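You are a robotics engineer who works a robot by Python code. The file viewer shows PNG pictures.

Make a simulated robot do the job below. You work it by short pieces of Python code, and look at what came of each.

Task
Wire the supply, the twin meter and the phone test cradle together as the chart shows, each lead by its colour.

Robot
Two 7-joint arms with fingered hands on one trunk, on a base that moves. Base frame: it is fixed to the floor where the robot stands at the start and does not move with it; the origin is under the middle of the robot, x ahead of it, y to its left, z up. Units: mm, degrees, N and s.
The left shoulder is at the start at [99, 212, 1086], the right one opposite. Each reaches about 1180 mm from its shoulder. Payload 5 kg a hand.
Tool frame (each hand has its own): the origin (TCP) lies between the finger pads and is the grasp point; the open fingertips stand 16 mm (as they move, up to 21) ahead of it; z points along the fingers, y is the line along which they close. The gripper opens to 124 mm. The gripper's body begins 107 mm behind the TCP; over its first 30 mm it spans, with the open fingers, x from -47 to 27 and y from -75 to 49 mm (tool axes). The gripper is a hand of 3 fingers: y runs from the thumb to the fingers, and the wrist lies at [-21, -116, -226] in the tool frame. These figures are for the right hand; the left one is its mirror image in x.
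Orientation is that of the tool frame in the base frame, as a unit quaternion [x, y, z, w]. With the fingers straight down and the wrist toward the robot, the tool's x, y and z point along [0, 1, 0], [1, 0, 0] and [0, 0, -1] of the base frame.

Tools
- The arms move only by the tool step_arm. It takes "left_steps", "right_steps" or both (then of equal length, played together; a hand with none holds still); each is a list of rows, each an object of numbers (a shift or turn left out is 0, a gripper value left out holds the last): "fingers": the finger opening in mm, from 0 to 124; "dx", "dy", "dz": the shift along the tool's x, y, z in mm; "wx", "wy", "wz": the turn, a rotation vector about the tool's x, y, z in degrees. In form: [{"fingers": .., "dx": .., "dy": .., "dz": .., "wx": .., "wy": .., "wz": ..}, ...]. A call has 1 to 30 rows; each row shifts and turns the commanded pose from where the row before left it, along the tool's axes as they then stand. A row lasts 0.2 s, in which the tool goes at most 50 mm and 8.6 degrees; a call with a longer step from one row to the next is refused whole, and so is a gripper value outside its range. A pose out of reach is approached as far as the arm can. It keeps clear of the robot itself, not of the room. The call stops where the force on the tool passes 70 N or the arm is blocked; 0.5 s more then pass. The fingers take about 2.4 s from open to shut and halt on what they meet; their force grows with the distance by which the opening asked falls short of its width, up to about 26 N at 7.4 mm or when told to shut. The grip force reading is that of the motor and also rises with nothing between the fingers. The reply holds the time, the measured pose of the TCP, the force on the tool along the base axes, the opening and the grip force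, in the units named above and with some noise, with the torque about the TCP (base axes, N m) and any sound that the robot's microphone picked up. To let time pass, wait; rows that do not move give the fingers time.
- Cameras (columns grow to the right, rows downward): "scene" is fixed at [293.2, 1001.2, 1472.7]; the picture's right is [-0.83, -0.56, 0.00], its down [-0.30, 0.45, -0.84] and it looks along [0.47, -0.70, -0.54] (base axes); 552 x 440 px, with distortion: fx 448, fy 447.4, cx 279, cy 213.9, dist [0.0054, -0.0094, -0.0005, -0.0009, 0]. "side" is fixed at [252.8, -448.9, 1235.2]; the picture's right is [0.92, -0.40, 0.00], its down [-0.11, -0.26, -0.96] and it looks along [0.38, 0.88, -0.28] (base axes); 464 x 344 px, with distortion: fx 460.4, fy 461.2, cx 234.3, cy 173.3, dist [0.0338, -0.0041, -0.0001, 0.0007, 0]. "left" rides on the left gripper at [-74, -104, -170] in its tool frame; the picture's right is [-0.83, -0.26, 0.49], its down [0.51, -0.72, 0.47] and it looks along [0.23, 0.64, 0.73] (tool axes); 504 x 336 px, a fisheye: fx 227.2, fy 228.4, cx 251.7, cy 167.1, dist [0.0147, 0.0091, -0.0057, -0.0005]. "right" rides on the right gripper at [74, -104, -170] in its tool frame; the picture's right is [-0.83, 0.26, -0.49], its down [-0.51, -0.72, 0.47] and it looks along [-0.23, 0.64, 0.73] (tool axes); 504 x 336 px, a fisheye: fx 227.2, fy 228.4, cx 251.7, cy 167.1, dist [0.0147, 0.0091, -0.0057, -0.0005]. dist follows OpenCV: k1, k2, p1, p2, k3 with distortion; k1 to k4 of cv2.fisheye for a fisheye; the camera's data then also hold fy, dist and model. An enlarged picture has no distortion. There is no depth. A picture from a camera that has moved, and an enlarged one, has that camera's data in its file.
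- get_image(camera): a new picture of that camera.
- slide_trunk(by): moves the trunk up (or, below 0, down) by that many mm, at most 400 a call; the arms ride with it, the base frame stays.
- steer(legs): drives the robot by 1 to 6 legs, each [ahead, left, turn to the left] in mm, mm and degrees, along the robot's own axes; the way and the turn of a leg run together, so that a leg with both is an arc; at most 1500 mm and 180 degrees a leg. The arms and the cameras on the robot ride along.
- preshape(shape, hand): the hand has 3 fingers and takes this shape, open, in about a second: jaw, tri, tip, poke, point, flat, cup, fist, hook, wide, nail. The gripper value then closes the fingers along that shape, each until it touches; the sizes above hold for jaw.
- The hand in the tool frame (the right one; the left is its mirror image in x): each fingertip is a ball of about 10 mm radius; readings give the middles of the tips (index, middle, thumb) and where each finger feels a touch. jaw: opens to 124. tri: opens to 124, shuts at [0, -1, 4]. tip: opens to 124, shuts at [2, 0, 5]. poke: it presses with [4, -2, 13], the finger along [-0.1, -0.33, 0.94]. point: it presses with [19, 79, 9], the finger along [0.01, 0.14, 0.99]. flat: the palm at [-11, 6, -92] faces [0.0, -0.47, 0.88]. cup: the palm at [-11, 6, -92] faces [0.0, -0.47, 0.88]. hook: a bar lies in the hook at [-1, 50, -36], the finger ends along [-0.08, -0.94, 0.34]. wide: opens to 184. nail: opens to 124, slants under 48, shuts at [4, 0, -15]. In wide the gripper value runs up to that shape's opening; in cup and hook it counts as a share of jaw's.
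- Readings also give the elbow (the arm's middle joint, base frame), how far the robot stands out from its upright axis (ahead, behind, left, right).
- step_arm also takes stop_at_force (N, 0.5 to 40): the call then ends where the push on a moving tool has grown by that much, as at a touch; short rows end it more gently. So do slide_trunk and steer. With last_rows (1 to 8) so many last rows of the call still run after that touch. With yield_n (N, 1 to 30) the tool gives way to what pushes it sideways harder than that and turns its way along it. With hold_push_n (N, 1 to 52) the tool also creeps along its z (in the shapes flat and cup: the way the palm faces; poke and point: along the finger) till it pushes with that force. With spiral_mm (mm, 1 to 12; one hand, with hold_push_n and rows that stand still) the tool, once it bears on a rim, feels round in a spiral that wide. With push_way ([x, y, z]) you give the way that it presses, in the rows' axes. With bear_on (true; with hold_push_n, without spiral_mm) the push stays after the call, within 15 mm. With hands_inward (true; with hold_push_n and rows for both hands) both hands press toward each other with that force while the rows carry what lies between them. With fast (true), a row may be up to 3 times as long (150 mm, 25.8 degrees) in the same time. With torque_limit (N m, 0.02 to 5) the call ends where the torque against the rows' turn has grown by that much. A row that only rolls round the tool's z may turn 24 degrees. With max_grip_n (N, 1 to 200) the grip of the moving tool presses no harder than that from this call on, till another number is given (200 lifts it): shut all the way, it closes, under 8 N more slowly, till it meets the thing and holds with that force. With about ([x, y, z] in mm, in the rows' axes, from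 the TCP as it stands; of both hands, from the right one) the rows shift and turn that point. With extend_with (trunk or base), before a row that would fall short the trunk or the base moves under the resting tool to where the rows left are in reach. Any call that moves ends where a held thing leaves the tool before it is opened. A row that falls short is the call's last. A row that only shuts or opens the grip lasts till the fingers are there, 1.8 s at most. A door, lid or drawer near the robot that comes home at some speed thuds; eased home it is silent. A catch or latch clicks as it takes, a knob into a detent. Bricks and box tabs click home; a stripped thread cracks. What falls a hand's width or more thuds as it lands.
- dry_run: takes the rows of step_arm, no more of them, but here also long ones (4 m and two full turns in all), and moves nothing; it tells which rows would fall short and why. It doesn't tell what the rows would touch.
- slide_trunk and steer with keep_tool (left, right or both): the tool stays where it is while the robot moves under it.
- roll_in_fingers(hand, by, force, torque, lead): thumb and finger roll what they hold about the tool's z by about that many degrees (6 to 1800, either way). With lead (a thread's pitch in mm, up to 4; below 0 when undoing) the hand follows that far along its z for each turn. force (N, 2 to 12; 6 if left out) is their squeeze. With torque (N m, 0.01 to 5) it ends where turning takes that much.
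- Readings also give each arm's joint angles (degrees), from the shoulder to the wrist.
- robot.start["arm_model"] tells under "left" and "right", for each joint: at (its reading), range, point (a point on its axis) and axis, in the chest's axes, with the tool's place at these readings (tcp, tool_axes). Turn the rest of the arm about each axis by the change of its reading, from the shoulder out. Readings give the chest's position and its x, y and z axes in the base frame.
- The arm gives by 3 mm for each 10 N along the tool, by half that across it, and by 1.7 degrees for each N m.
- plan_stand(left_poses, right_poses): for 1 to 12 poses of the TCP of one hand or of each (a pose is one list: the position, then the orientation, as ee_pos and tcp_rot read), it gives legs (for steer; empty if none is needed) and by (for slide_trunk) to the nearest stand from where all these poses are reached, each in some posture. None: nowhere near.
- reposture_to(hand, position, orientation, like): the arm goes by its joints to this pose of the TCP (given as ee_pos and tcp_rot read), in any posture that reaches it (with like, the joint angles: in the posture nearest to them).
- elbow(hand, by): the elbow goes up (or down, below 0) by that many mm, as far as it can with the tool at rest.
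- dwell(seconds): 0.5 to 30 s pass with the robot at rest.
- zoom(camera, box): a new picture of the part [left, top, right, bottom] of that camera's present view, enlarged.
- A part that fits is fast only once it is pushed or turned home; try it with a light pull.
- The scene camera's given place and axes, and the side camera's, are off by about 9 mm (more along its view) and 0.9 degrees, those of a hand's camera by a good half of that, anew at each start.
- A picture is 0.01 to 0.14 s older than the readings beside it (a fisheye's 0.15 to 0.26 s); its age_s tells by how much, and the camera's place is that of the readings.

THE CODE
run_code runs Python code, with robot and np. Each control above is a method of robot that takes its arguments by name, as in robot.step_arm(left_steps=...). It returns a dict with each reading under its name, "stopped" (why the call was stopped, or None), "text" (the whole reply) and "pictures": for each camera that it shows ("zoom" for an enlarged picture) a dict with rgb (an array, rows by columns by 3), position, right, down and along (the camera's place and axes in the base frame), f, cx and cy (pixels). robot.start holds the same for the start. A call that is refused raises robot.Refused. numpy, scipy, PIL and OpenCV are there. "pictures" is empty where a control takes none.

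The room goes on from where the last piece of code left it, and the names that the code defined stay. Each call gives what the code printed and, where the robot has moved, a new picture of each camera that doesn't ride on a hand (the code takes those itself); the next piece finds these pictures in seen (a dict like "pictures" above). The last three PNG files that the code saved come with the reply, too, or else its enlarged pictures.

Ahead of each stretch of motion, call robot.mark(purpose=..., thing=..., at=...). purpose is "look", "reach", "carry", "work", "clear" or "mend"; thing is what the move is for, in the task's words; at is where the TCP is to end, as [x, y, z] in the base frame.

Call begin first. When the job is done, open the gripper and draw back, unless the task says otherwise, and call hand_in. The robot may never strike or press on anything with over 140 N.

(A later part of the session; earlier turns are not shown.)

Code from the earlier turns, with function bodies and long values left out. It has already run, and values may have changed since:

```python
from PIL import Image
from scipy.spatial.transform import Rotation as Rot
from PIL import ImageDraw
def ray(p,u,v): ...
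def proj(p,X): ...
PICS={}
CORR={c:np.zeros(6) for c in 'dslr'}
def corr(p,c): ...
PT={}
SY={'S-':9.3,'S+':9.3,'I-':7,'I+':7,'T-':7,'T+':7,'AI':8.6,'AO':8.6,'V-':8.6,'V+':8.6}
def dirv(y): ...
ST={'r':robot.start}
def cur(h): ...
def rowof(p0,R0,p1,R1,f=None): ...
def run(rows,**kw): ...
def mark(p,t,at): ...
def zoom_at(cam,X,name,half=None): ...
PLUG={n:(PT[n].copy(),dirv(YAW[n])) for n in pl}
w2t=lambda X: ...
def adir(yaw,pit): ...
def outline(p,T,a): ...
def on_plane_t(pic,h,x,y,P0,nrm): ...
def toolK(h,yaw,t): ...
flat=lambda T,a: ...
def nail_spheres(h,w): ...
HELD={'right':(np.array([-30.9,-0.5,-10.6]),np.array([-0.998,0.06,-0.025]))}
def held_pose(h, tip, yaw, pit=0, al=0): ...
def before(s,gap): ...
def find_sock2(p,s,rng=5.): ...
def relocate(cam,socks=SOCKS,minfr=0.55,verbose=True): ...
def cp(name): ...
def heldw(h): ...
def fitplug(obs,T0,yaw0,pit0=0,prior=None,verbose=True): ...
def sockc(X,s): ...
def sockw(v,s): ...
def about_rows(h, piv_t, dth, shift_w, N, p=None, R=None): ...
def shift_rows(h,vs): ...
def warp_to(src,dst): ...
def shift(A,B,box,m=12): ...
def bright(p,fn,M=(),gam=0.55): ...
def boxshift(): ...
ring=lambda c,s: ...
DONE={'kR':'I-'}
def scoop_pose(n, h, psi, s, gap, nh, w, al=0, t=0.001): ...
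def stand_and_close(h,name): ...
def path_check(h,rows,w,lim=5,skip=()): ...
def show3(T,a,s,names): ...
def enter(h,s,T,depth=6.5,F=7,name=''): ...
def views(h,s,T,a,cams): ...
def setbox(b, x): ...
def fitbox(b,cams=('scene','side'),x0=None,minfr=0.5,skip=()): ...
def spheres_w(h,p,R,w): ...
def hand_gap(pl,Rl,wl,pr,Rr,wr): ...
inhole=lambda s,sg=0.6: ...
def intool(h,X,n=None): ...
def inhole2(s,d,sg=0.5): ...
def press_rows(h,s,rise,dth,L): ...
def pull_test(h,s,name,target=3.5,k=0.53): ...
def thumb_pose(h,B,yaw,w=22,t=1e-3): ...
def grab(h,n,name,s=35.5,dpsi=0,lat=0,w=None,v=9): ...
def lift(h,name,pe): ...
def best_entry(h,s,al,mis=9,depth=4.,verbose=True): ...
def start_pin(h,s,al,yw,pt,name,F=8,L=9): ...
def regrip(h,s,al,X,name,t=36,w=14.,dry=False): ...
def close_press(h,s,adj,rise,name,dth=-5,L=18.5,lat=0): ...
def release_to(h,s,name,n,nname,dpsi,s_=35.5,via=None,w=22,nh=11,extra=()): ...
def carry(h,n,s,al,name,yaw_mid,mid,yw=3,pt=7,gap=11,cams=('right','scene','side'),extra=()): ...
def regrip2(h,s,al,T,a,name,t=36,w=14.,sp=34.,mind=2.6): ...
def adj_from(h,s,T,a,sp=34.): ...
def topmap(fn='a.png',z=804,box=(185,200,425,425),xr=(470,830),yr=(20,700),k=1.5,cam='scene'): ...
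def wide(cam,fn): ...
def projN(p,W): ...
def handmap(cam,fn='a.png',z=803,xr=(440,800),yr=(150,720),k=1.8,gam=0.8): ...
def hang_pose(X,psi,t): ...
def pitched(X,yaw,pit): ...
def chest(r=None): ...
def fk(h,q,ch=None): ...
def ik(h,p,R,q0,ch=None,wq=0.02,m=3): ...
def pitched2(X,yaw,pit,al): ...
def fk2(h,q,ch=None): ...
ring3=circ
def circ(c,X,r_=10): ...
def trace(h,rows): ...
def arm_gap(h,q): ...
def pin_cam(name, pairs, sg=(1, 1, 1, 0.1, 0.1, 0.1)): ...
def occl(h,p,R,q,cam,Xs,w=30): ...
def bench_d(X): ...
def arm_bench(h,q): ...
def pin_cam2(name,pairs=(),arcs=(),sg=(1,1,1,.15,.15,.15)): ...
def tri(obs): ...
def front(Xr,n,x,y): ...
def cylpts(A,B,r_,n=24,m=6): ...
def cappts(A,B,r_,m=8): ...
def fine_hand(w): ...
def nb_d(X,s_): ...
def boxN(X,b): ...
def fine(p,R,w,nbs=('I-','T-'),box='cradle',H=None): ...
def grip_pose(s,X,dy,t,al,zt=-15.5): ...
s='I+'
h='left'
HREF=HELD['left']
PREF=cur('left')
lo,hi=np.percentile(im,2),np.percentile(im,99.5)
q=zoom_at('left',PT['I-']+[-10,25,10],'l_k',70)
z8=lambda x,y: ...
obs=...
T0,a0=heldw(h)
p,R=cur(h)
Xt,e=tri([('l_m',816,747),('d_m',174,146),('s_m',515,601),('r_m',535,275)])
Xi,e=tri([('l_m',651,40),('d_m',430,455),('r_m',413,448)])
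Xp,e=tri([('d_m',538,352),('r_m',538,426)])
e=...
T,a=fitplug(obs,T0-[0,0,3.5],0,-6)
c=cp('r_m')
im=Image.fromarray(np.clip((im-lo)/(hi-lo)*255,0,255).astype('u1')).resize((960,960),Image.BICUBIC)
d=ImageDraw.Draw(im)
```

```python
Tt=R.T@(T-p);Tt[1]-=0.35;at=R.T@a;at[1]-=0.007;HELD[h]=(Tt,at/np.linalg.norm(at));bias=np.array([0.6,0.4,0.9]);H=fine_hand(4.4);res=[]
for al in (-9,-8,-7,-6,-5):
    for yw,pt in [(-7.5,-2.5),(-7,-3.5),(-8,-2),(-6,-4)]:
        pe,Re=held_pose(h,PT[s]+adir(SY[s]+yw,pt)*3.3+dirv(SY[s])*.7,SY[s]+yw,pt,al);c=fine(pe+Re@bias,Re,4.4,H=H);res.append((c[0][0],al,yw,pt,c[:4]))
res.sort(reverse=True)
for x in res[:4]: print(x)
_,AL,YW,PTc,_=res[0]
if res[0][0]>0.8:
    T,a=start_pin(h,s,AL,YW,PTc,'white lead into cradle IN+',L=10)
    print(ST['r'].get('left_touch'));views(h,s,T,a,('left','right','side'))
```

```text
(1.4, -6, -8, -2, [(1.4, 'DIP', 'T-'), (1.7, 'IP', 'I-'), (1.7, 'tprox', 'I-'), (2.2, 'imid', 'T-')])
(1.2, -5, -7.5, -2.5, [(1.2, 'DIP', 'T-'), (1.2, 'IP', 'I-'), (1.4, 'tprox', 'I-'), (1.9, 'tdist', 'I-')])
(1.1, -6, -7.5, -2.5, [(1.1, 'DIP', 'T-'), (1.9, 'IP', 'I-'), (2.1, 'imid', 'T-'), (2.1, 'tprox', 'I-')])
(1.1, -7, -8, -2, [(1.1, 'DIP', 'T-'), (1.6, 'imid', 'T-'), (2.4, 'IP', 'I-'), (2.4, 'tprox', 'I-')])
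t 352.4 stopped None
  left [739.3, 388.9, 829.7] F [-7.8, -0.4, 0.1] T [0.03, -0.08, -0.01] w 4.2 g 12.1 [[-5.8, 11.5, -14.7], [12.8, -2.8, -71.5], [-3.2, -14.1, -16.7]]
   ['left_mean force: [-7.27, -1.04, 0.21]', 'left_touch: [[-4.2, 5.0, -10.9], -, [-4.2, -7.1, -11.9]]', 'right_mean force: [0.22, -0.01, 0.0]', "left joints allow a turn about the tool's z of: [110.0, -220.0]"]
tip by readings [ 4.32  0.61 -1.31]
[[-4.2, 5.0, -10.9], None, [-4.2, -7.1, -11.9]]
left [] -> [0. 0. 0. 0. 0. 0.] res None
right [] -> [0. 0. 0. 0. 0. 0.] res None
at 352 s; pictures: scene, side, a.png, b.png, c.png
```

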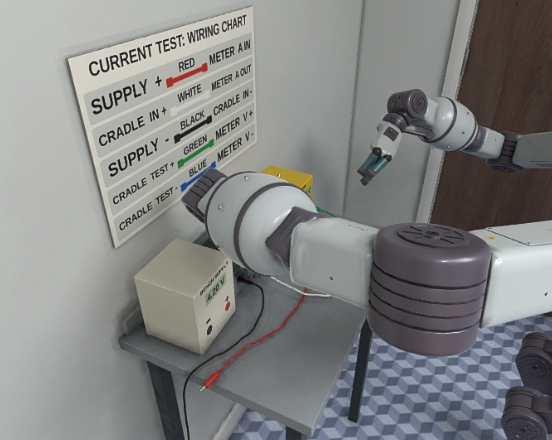

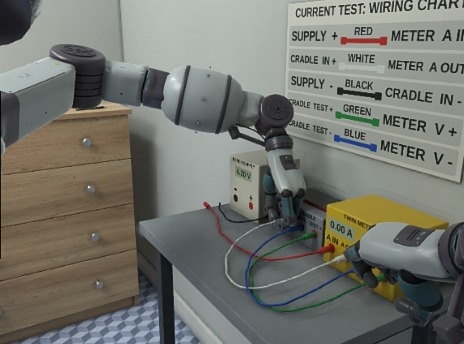

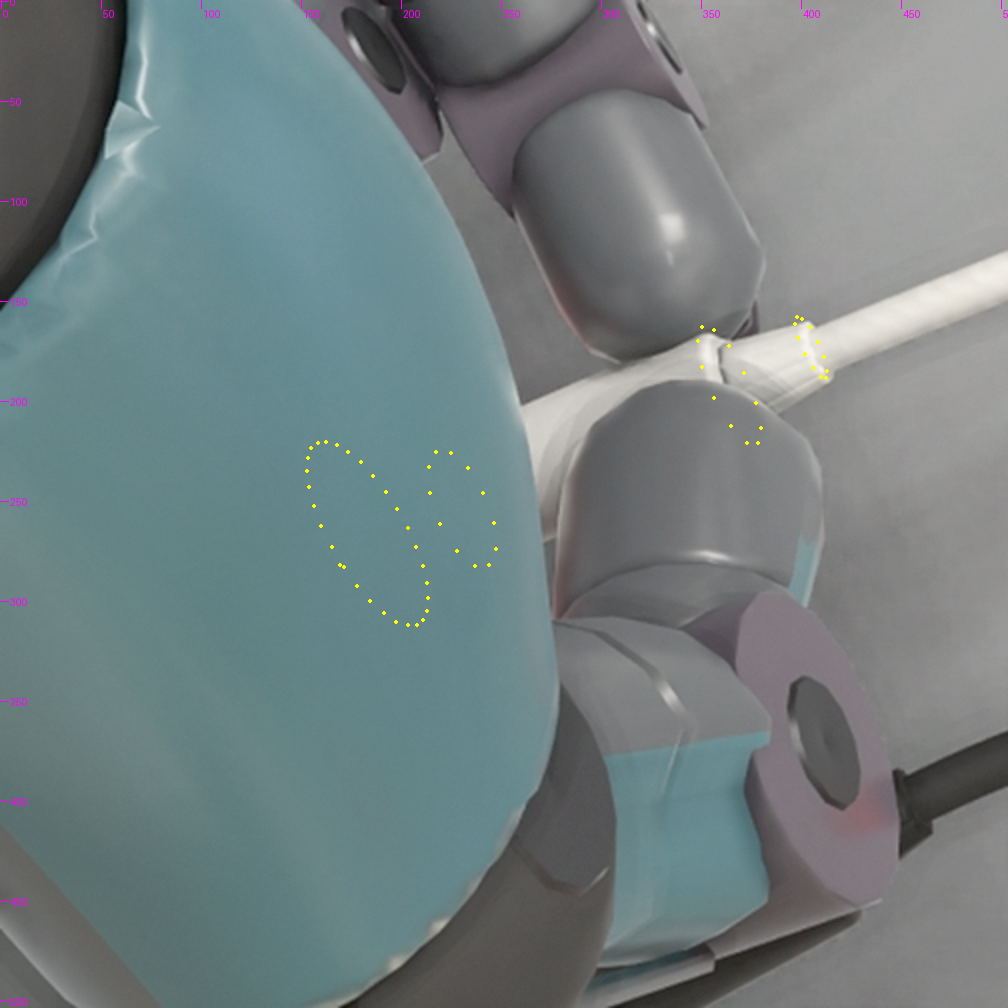

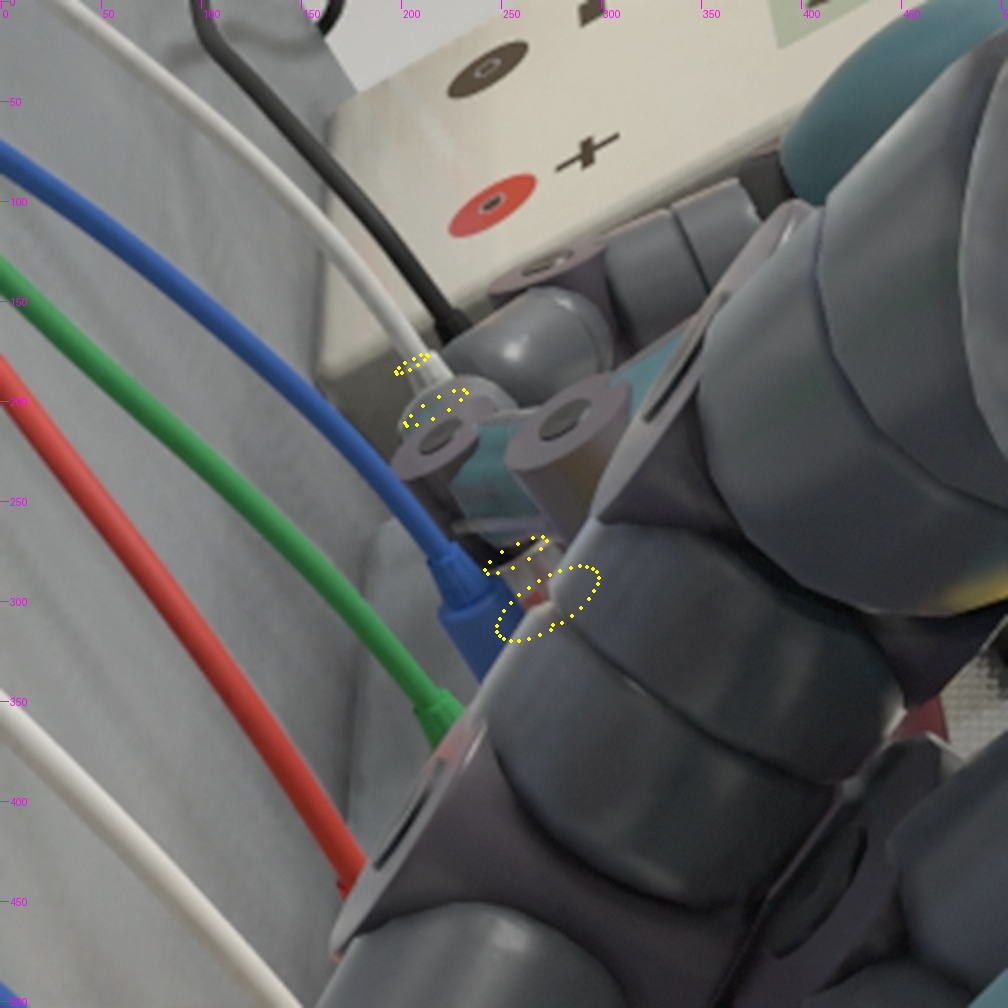

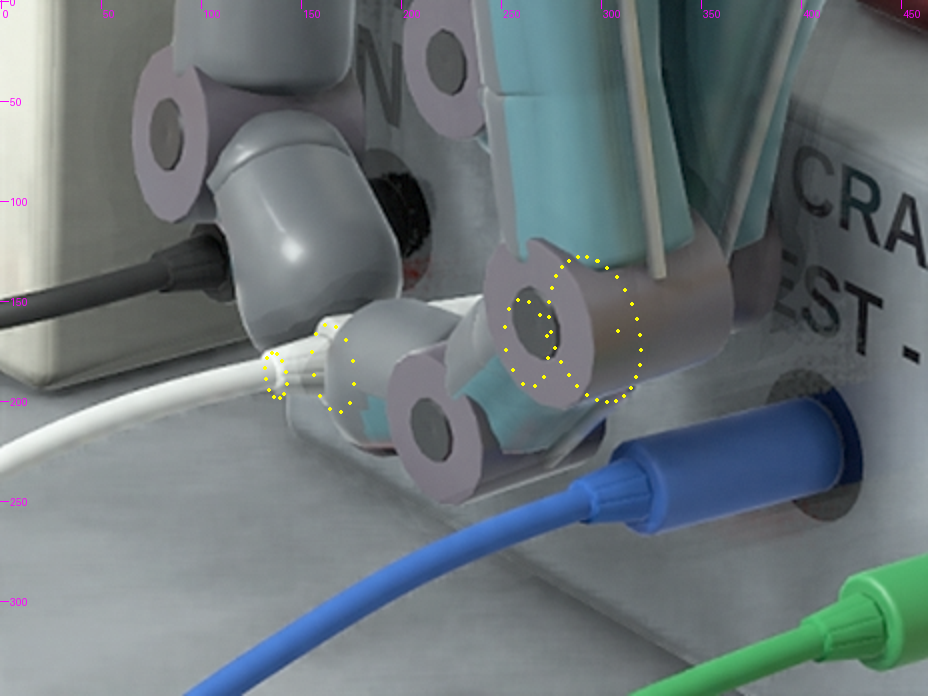

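```python
pin_cam2('r_m',[(PT['S-'],(488.5,70),0.4),(PT['S+'],(492.5,205.5),0.3),(PLUG['bL'][0]-PLUG['bL'][1]*49.9+[0,0,.56],(444,553),0.6)])
relocate('left',socks=['I-','S+'],minfr=0.3)
obs=[('l_m','e',540,398),('l_m','e',610,369),('l_m','e',695,337),('l_m',49.7,814,350,0.35),('l_m','b',719,352,0.6),('d_m',49.7,272,371,0.4),('d_m','e',440,299),('d_m','e',478,295),('d_m','e',332,316,0.5),('r_m',49.7,422,367,0.6),('r_m','f',545,548,0.6)]
T,a=fitplug(obs,T,0,-2);print(sockc(T,s),sockc(T-a*49.7,s),np.linalg.norm(sockc(T-a*49.7,s)))
p,R=cur(h);Xt,e=tri([('l_m',824,742),('d_m',167,133),('r_m',546,264)]);print('thumb IP rear',R.T@(Xt-p),e)
Xi,e=tri([('l_m',663,38),('d_m',431,429),('r_m',438,437)]);print('index DIP rear',R.T@(Xi-p),e)
im=np.asarray(PICS['r_m']['rgb'])[230:350,210:330].astype(float);Image.fromarray(np.clip((im-lo)/(hi-lo)*255,0,255).astype('u1')).resize((960,960),Image.BICUBIC).save('a.png')
```

```text
r_m cam fix [-0.51  0.01 -0.04  0.05 -0.08  0.  ] [-0.1 -0.2  0.3 -0.1 -0.7  0.4]
left [('I-', [0.6, 0.7], np.float64(0.32))] -> [ 0.07 -0.27  0.12  0.05  0.01 -0.  ] res 0.0
tip [773.81 387.94 840.69] yaw -1.8 pitch -0.2 sd [0.23 0.61 0.48 0.95 0.8 ]
  res l/e:[0.4] l/e:[0.2] l/e:[-1.0] l/49.7:[-0.7, 0.4] l/b:[-0.7] d/49.7:[-0.0, 0.2] d/e:[0.4] d/e:[-0.4] d/e:[0.2] r/49.7:[-0.9, -0.4] r/f:[-0.8]
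[3.92 0.13 0.93] [-45.13   8.14   1.07] 45.873939423519964
thumb IP rear [-11.4  -40.61 -24.55] [np.float64(0.15), np.float64(0.31), np.float64(0.21)]
index DIP rear [-14.82  30.66 -17.88] [np.float64(0.26), np.float64(0.37), np.float64(0.15)]
at 352 s; pictures: a.png
```

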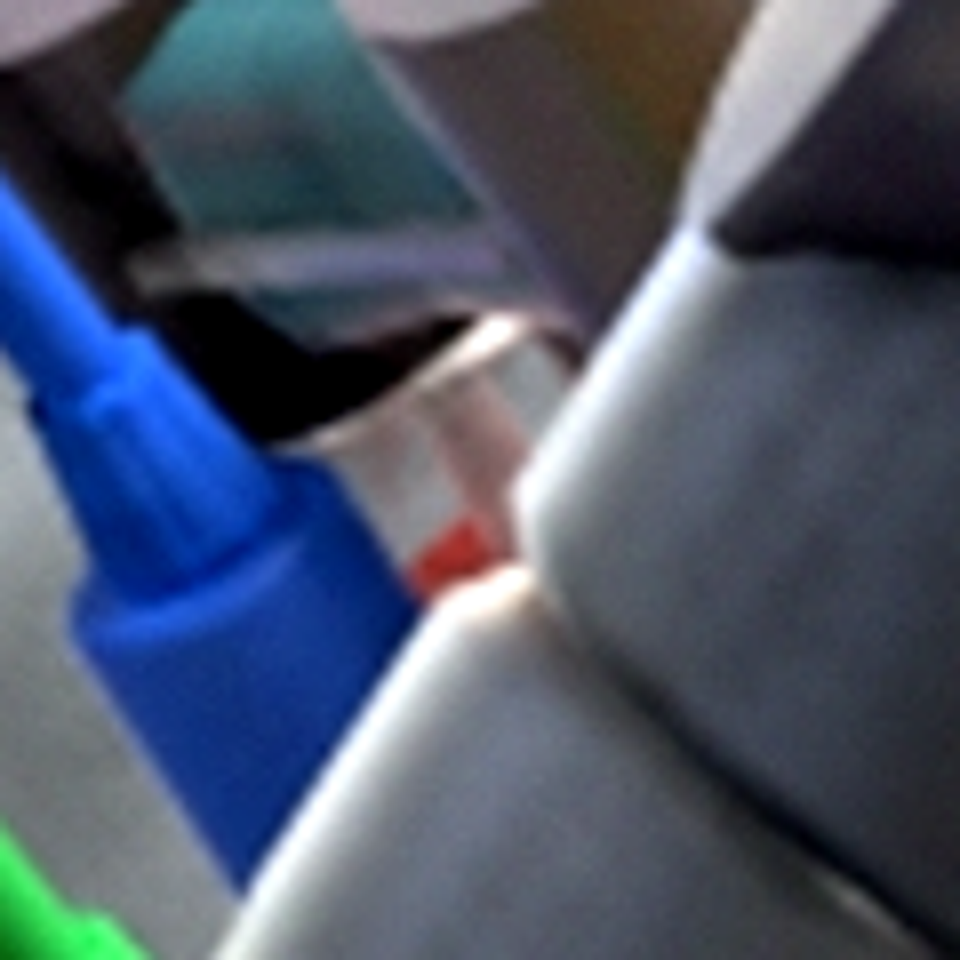

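```python
p,R=cur(h);G2=np.array([-4.5,-1.3,-12.5]);X0=sockc(p+R@G2,s);print('pinch now',X0,'plug',sockc(T-a*38.5,s),'hand yaw',np.degrees(np.arctan2(R[1,0],R[0,0]))-SY[s],'lean',np.degrees(np.arcsin(R[2,0])))
print(fine(p,R,4.2)[:3],fine(p,R,9.5)[:3])
for X in ([-44.5,6,-2],[-44.5,6,-6],[-44.5,0,-6],[-44.5,-5,-6],[-39,3,-2],[-33.5,0,0]):
    for w in (9.5,2.5):
        H=fine_hand(w);res=[]
        for t in (10,15,20,25,30):
            for al in (-10,-8,-6,-4,-2):
                for dy in (-12,-8,-4):
                    c=fine(*grip_pose(s,X,dy,t,al,-12.5),w,H=H);res.append((c[0][0],t,al,dy,c[:2]))
        print(X,w,max(res),'|',fine(*grip_pose(s,X,-8,18,-5,-12.5),w,H=H)[:3])
```

```text
pinch now [-33.71   5.82   2.81] plug [-34.08   6.33   1.03] hand yaw -4.2778628335754 lean -4.305362698778495
[(1.2, 'IP', 'I-'), (1.4, 'tdist', 'I-'), (1.4, 'tprox', 'I-')] [(0.6, 'tdist', 'I-'), (0.8, 'DIP', 'T-'), (0.9, 'IP', 'I-')]
[-44.5, 6, -2] 9.5 (0.5, 15, -8, -12, [(0.5, 'imid', 'T-'), (0.7, 'IP', 'I-')]) | [(-1.2, 'IP', 'I-'), (-0.3, 'tdist', 'I-'), (0.3, 'tprox', 'I-')]
[-44.5, 6, -2] 2.5 (1.7, 10, -10, -12, [(1.7, 'imid', 'T-'), (2.1, 'IP', 'I-')]) | [(-1.9, 'IP', 'I-'), (0.3, 'tprox', 'I-'), (0.9, 'tdist', 'I-')]
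[-44.5, 6, -6] 9.5 (-2.3, 20, -8, -12, [(-2.3, 'IP', 'I-'), (-2.2, 'tdist', 'I-')]) | [(-3.6, 'tdist', 'I-'), (-3.6, 'tprox', 'I-'), (-2.3, 'IP', 'I-')]
[-44.5, 6, -6] 2.5 (-1.6, 30, -8, -12, [(-1.6, 'IP', 'I-'), (-1.6, 'tprox', 'I-')]) | [(-3.4, 'tprox', 'I-'), (-2.4, 'tdist', 'I-'), (-1.9, 'IP', 'I-')]
[-44.5, 0, -6] 9.5 (-4.5, 25, -2, -8, [(-4.5, 'imid', 'T-'), (-4.0, 'tprox', 'I-')]) | [(-6.0, 'imid', 'T-'), (-2.5, 'tprox', 'I-'), (-1.8, 'DIP', 'T-')]
[-44.5, 0, -6] 2.5 (-1.8, 20, -4, -12, [(-1.8, 'imid', 'T-'), (-1.8, 'tprox', 'I-')]) | [(-3.4, 'imid', 'T-'), (-1.5, 'IP', 'I-'), (-0.8, 'tprox', 'I-')]
[-44.5, -5, -6] 9.5 (-7.5, 30, -2, -12, [(-7.5, 'imid', 'T-'), (-4.6, 'idist', 'T-')]) | [(-8.8, 'imid', 'T-'), (-4.5, 'idist', 'T-'), (-2.4, 'DIP', 'T-')]
[-44.5, -5, -6] 2.5 (-4.5, 15, -2, -12, [(-4.5, 'imid', 'T-'), (-2.0, 'DIP', 'T-')]) | [(-7.3, 'imid', 'T-'), (-2.0, 'DIP', 'T-'), (-1.7, 'idist', 'T-')]
[-39, 3, -2] 9.5 (-1.5, 30, -4, -8, [(-1.5, 'IP', 'I-'), (-1.5, 'imid', 'T-')]) | [(-1.6, 'IP', 'I-'), (-1.6, 'imid', 'T-'), (-1.3, 'tprox', 'I-')]
[-39, 3, -2] 2.5 (0.0, 10, -6, -4, [(0.0, 'imid', 'T-'), (0.1, 'IP', 'I-')]) | [(-1.5, 'IP', 'I-'), (-0.5, 'tprox', 'I-'), (0.5, 'tdist', 'I-')]
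[-33.5, 0, 0] 9.5 (-2.2, 25, -2, -4, [(-2.2, 'imid', 'T-'), (-2.1, 'IP', 'I-')]) | [(-2.8, 'imid', 'T-'), (-2.1, 'DIP', 'T-'), (-1.0, 'IP', 'I-')]
[-33.5, 0, 0] 2.5 (-0.0, 10, -6, -12, [(-0.0, 'imid', 'T-'), (0.1, 'DIP', 'T-')]) | [(-0.4, 'IP', 'I-'), (-0.3, 'imid', 'T-'), (0.1, 'DIP', 'T-')]
at 352 s; pictures: none, as the robot has not moved
```

```python
p,R=cur(h);pe,Re=grip_pose(s,[-44.5,6.8,-1.0],-11,12,-8,-12.5);mark('work','white lead into cradle IN+: grip for the press',pe)
X0=p+R@G2;X1=pe+Re@G2;rv=Rot.from_matrix(R.T@Re).as_rotvec();N=3
RR=[R@Rot.from_rotvec(rv*(i/N)**1.3).as_matrix() for i in range(N+1)];P=[X0+(X1-X0)*i/N-RR[i]@G2 for i in range(N+1)]
for i in range(N+1): print(fine(P[i],RR[i],9.5)[:2])
rows=[dict(shift_rows(h,[-dirv(SY[s])*3.3])[0],fingers=9.5),{'dx':0.0}]+[rowof(P[i],RR[i],P[i+1],RR[i+1]) for i in range(N)]+[{'dx':0.0}]*3
r=run({'left_steps':rows});p,R=cur(h);print('pinch',sockc(p+R@G2,s),r.get('left_touch'))
views(h,s,T,a,('left','right','side'))
```

```text
[(0.6, 'tdist', 'I-'), (0.8, 'DIP', 'T-')]
[(0.0, 'tdist', 'I-'), (0.8, 'IP', 'I-')]
[(0.7, 'IP', 'I-'), (0.7, 'tdist', 'I-')]
[(1.4, 'tdist', 'I-'), (1.5, 'imid', 'T-')]
t 354.2 stopped None
  left [732.7, 388.9, 827.9] F [0.6, 0.0, -0.2] T [-0.02, -0.01, 0.0] w 9.6 g 0.1 [[-5.2, 14.7, -13.6], [12.8, -3.4, -58.0], [-2.0, -15.8, -16.7]]
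   ['left_mean force: [0.04, 0.04, -0.12]', 'right_mean force: [0.24, 0.11, 0.1]', "left joints allow a turn about the tool's z of: [120.0, -210.0]"]
pinch [-43.68   7.51  -0.53] None
left [] -> [0. 0. 0. 0. 0. 0.] res None
right [] -> [0. 0. 0. 0. 0. 0.] res None
at 354 s; pictures: scene, side, a.png, b.png, c.png
```

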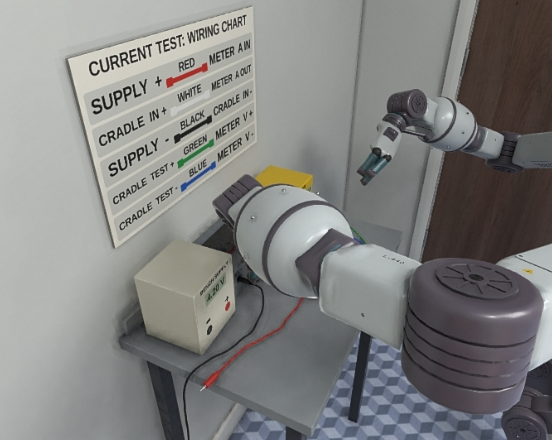

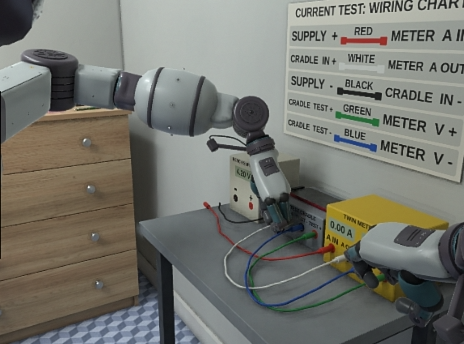

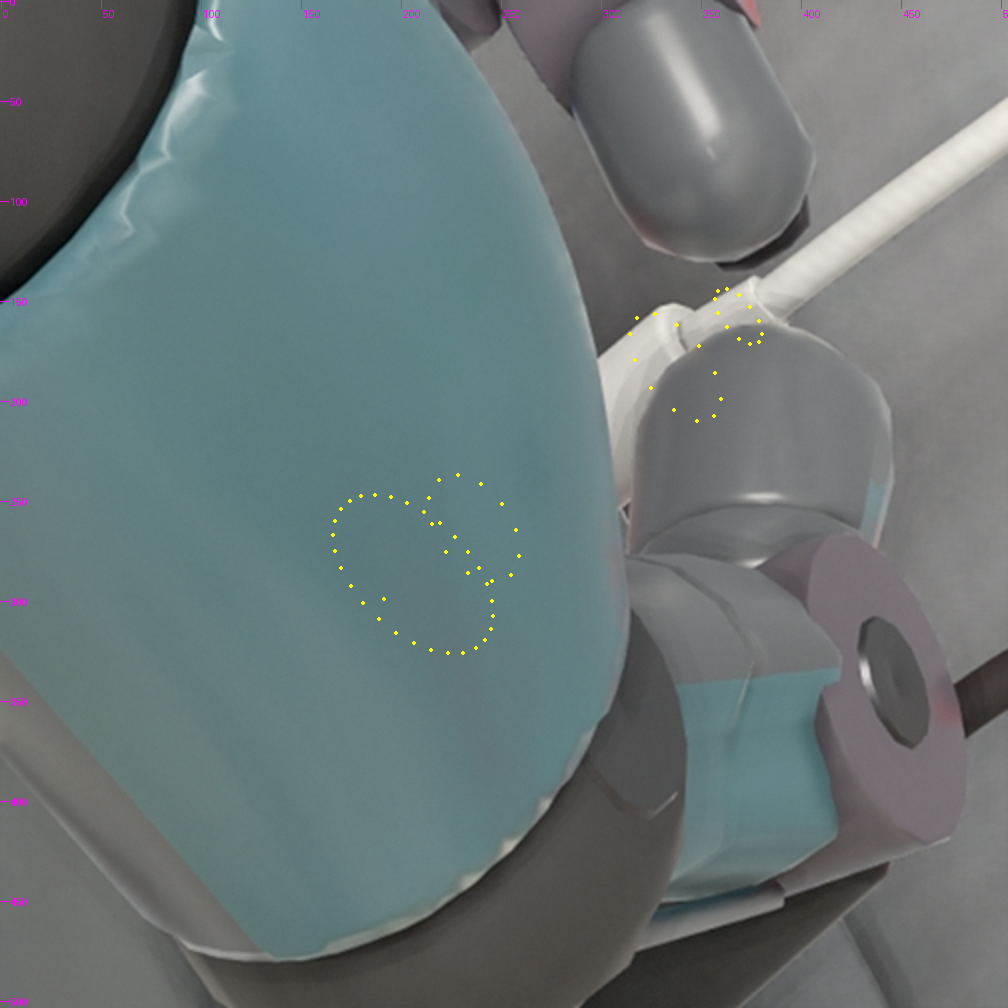

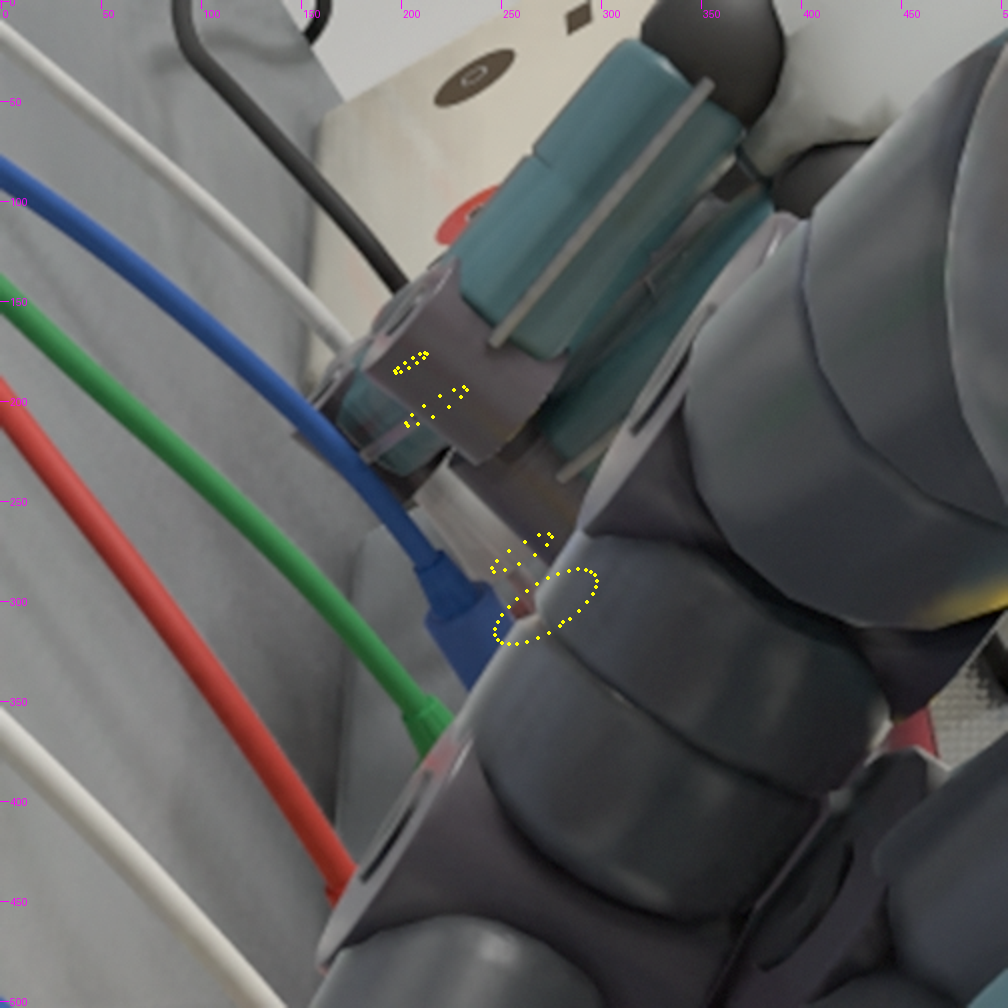

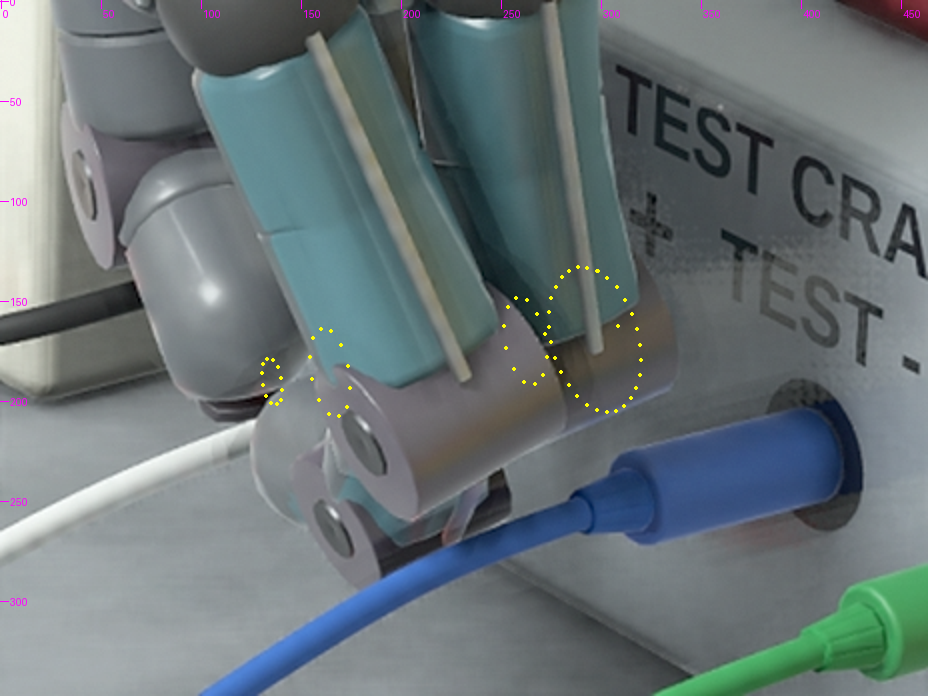

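```python
pin_cam2('r_m',[(PT['S-'],(474.5,78),0.4),(PLUG['bL'][0]-PLUG['bL'][1]*49.9+[0,0,.56],(429,561),0.5)],[('S+',[(437,236),(455,205),(495,186),(455,243)])])
relocate('left',socks=['I-','S+'],minfr=0.3)
im=np.asarray(PICS['r_m']['rgb'])[210:330,180:300].astype(float);Image.fromarray(np.clip((im-lo)/(hi-lo)*255,0,255).astype('u1')).resize((960,960),Image.BICUBIC).save('a.png')
obs=[('l_m','e',605,354),('l_m','e',650,315),('l_m',49.7,770,303,0.5),('l_m','b',690,314,0.6),('d_m','p',240,424,0.6),('d_m','p',245,455,0.6),('r_m','e',415,505,0.6),('r_m','e',462,557,0.6)]
T,a=fitplug(obs,T,0,6,prior=inhole2(s,3.2,0.7));print(sockc(T,s),[sockc(T-a*x,s) for x in (41.5,48.3)],[R.T@(T-a*x-p) for x in (41.5,48.3)])
Xt,e=tri([('l_m',894,682),('d_m',86,185)]);print('thumb IP rear',R.T@(Xt-p),e)
bright(PICS['r_m'],'b.png',outline(cp('r_m'),T,a)+ring(cp('r_m'),s),0.75);bright(PICS['l_m'],'c.png',outline(cp('l_m'),T,a),1.0)
```

```text
r_m cam fix [ 0.02 -0.31 -0.08  0.06  0.03 -0.01] [-0.1 -0.6 -0.1 -0.3 -1.   2.6 -1.4  0.2]
left [('I-', [2.0, 0.0], np.float64(0.41))] -> [-0.55 -0.93  0.41  0.16 -0.08  0.05] res 0.1
tip [773.11 387.24 839.99] yaw 2.3 pitch 4.4 sd [0.38 0.57 0.5  0.86 0.76]
  res l/e:[0.4] l/e:[0.5] l/49.7:[0.6, -0.8] l/b:[0.0] d/p:[0.1] d/p:[-0.3] r/e:[1.2] r/e:[-0.6]
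[ 3.13 -0.46  0.23] [array([-38.08,   3.26,  -2.98]), array([-44.83,   3.87,  -3.51])] [array([ 1.22,  2.16, -9.2 ]), array([ -5.47,   2.85, -10.21])]
thumb IP rear [-12.73 -40.82 -24.98] [np.float64(0.14), np.float64(0.14)]
at 354 s; pictures: a.png, b.png, c.png
```

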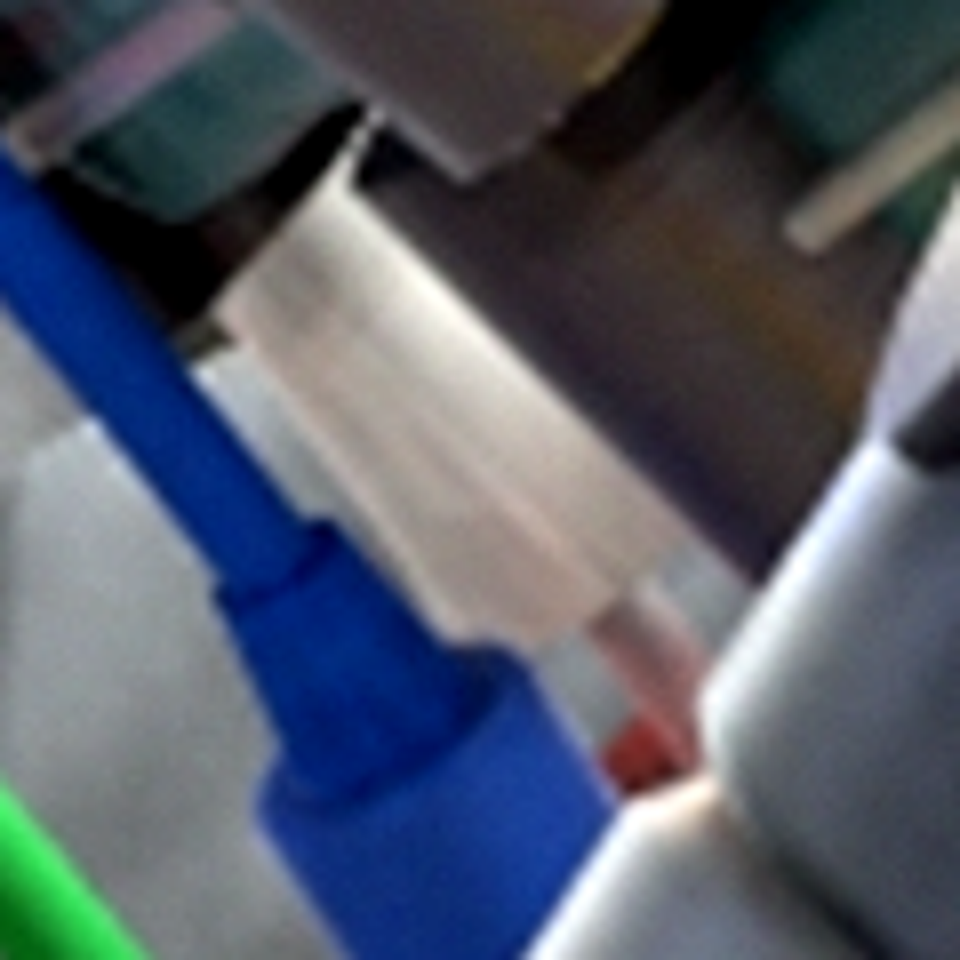

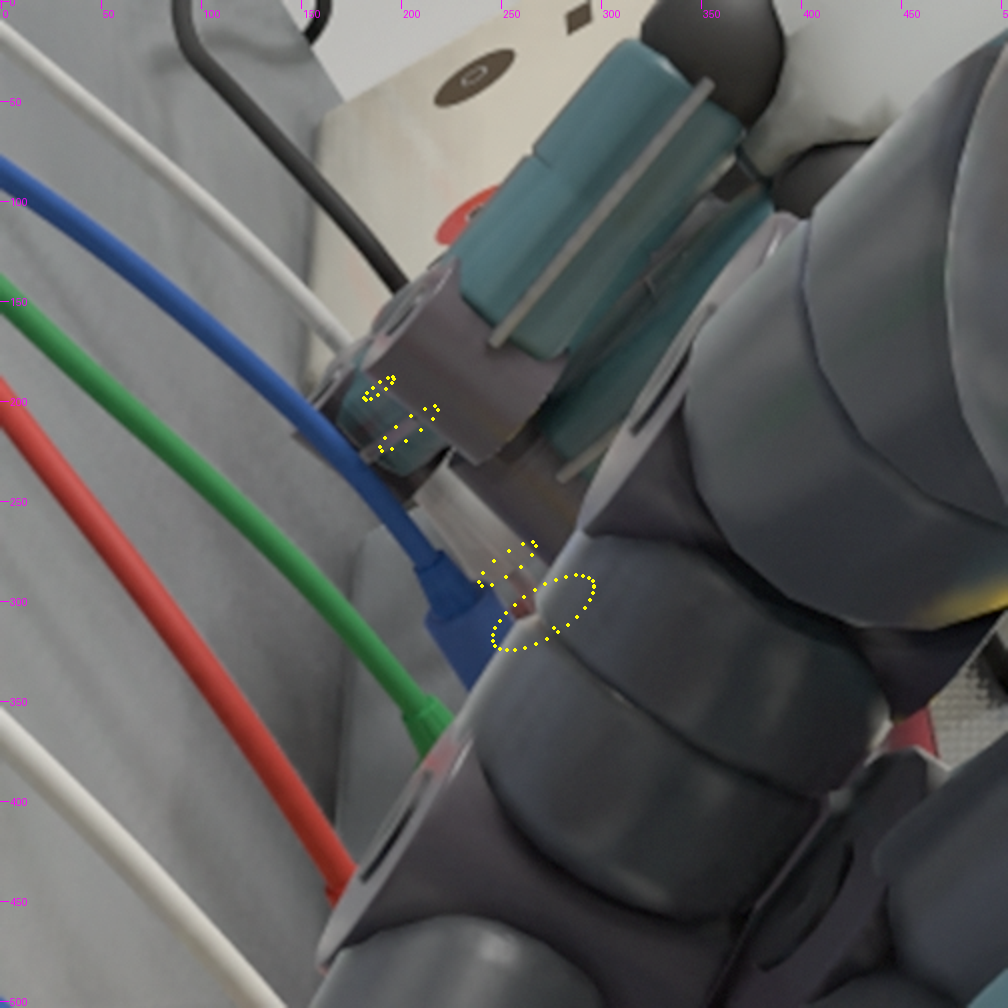

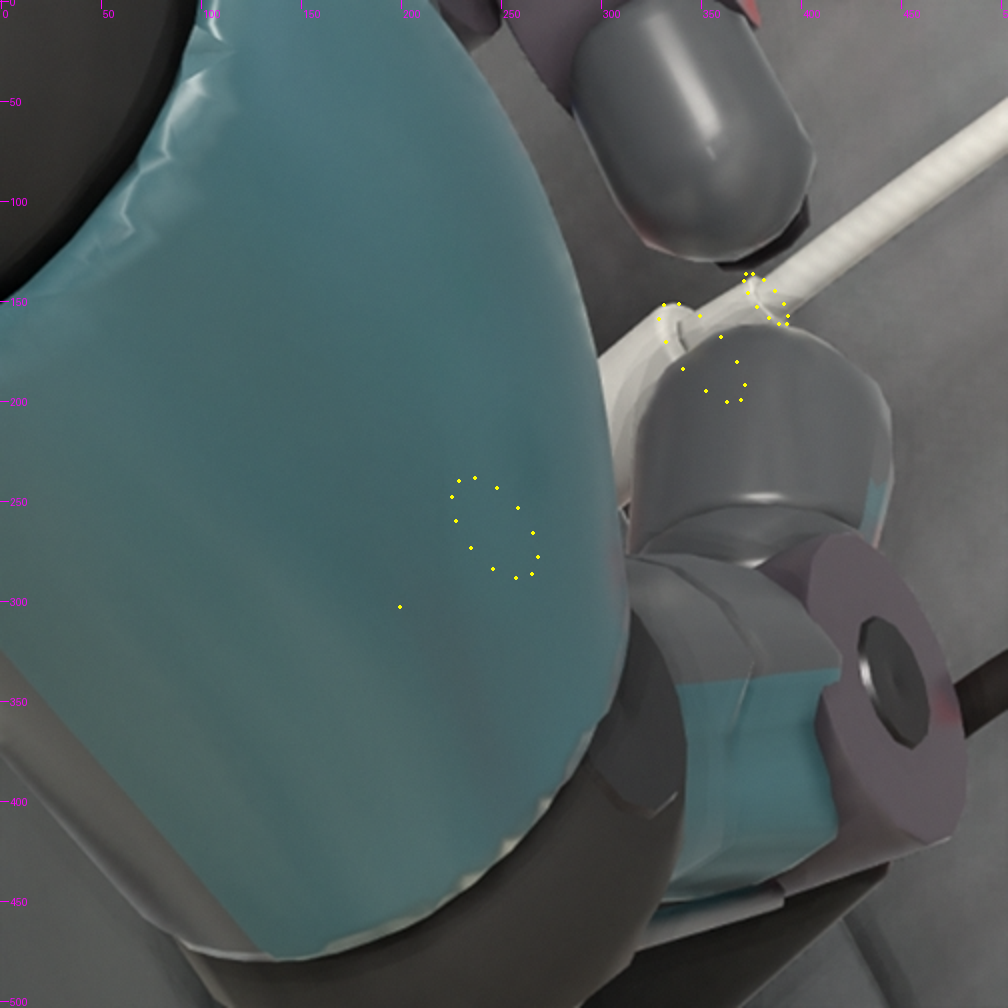

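```python
p,R=cur(h);mark('work','white lead into cradle IN+',p+sockw([10,-6,1],s))
rows=[dict(shift_rows(h,[sockw([-1.1,-2.2,-1.8],s)])[0]),{'fingers':0.0},{'dx':0.0}]
r=run({'left_steps':rows},max_grip_n=20);p,R=cur(h);print('pinch',sockc(p+R@G2,s),r.get('left_touch'))
views(h,s,T,a,('left','right','side'))
```

```text
t 355.7 stopped None
  left [731.5, 387.0, 826.1] F [-0.7, 0.7, 0.0] T [0.01, 0.0, 0.02] w 1.4 g 4.8 [[-6.0, 9.3, -15.7], [12.8, -3.9, -63.1], [-3.8, -12.3, -16.0]]
   ['left_mean force: [-0.77, 0.1, 0.11]', 'left_touch: [[-5.1, 1.7, -11.2], -, [1.9, -5.8, -10.1]]', 'right_mean force: [-0.32, -0.27, 0.25]', "left joints allow a turn about the tool's z of: [120.0, -210.0]"]
pinch [-45.12   5.78  -2.33] [[-5.1, 1.7, -11.2], None, [1.9, -5.8, -10.1]]
left [] -> [0. 0. 0. 0. 0. 0.] res None
right [] -> [0. 0. 0. 0. 0. 0.] res None
at 356 s; pictures: scene, side, a.png, b.png, c.png
```

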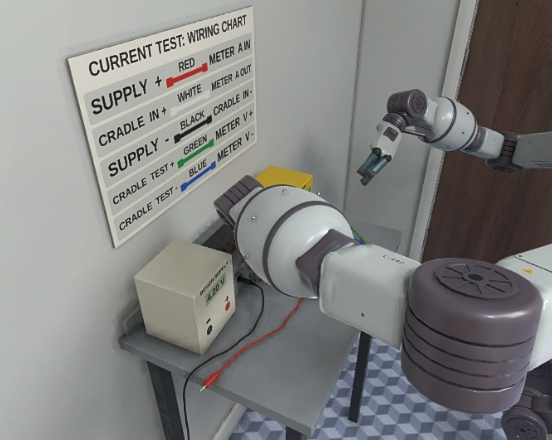

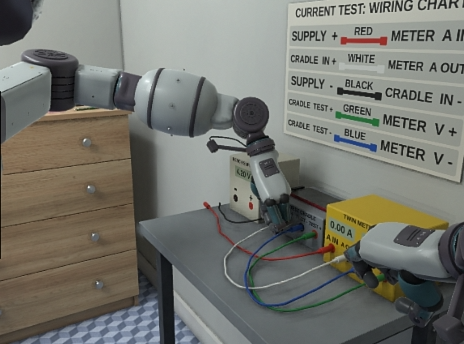

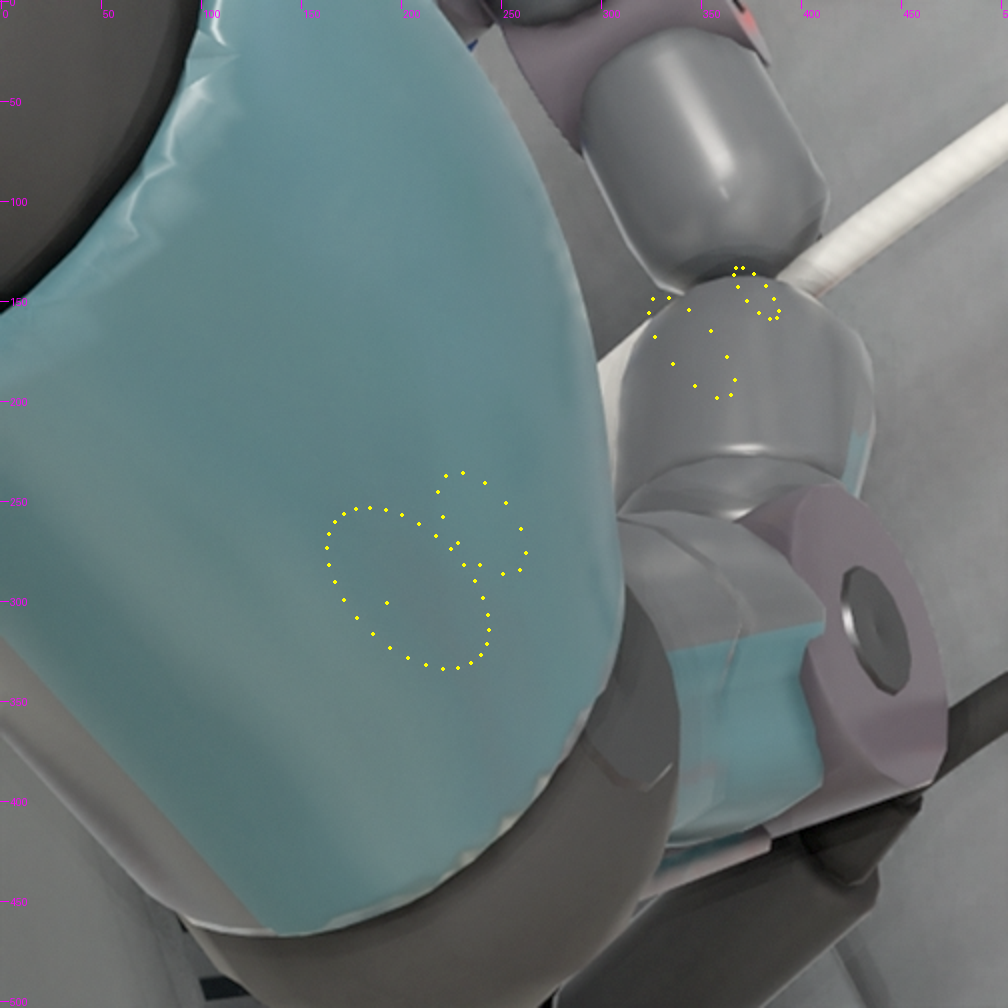

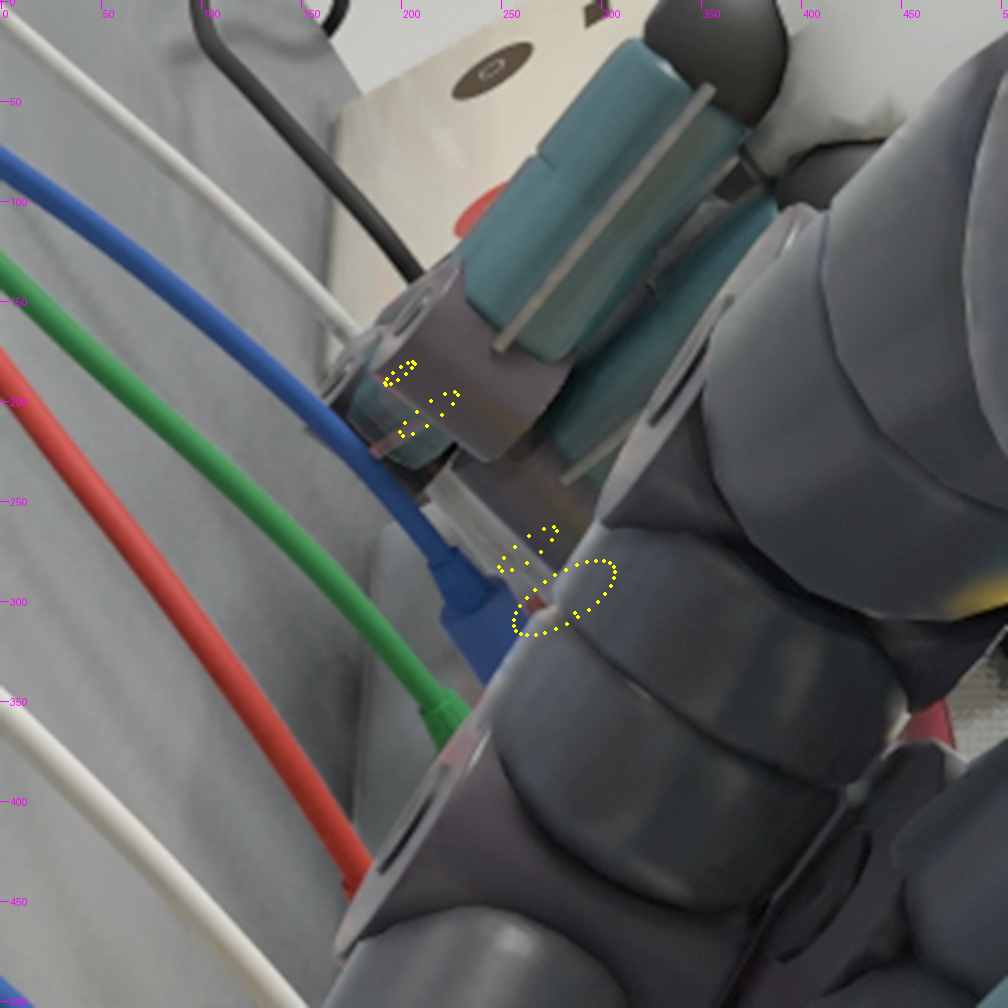

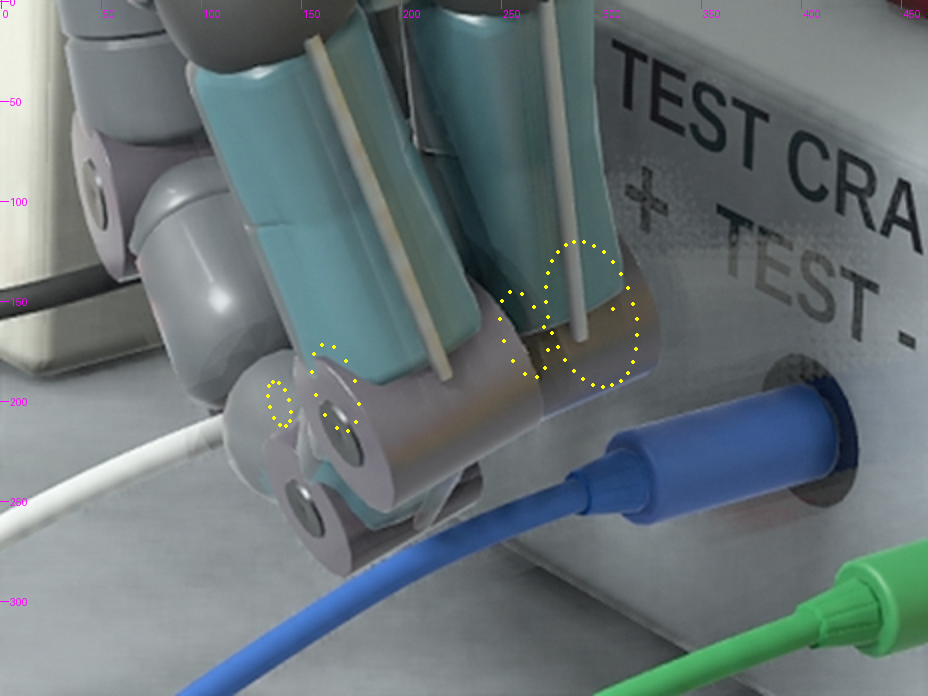

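```python
p0,R0=cur(h)
rows=shift_rows(h,[sockw([1.3,-1.2,1.7],s)]*3+[sockw([2.05,0,0],s)]*7)+[{'dx':0.0}]*3
r=run({'left_steps':rows},stop_at_force=20);p,R=cur(h);print('pinch',sockc(p+R@G2,s),r.get('left_touch'))
views(h,s,PT[s]+dirv(SY[s])*13.5,dirv(SY[s]),('left','right','side'))
```

```text
t 358.8 stopped None
  left [744.6, 384.5, 830.7] F [-14.2, -1.7, -1.0] T [0.01, -0.15, 0.01] w 0.1 g 17.6 [[-6.0, 9.3, -15.7], [13.4, -3.9, -69.2], [-7.0, -10.7, -16.4]]
   ['left_mean force: [-14.27, -0.88, -0.44]', 'left_touch: [[-2.0, 2.1, -7.4], -, [-2.2, -5.7, -9.5]]', 'right_mean force: [-0.21, 0.11, -0.21]', "left joints allow a turn about the tool's z of: [120.0, -210.0]", 'heard: snap']
pinch [-32.46   1.6    2.27] [[-2.0, 2.1, -7.4], None, [-2.2, -5.7, -9.5]]
left [] -> [0. 0. 0. 0. 0. 0.] res None
right [] -> [0. 0. 0. 0. 0. 0.] res None
at 359 s; pictures: scene, side, a.png, b.png, c.png
```

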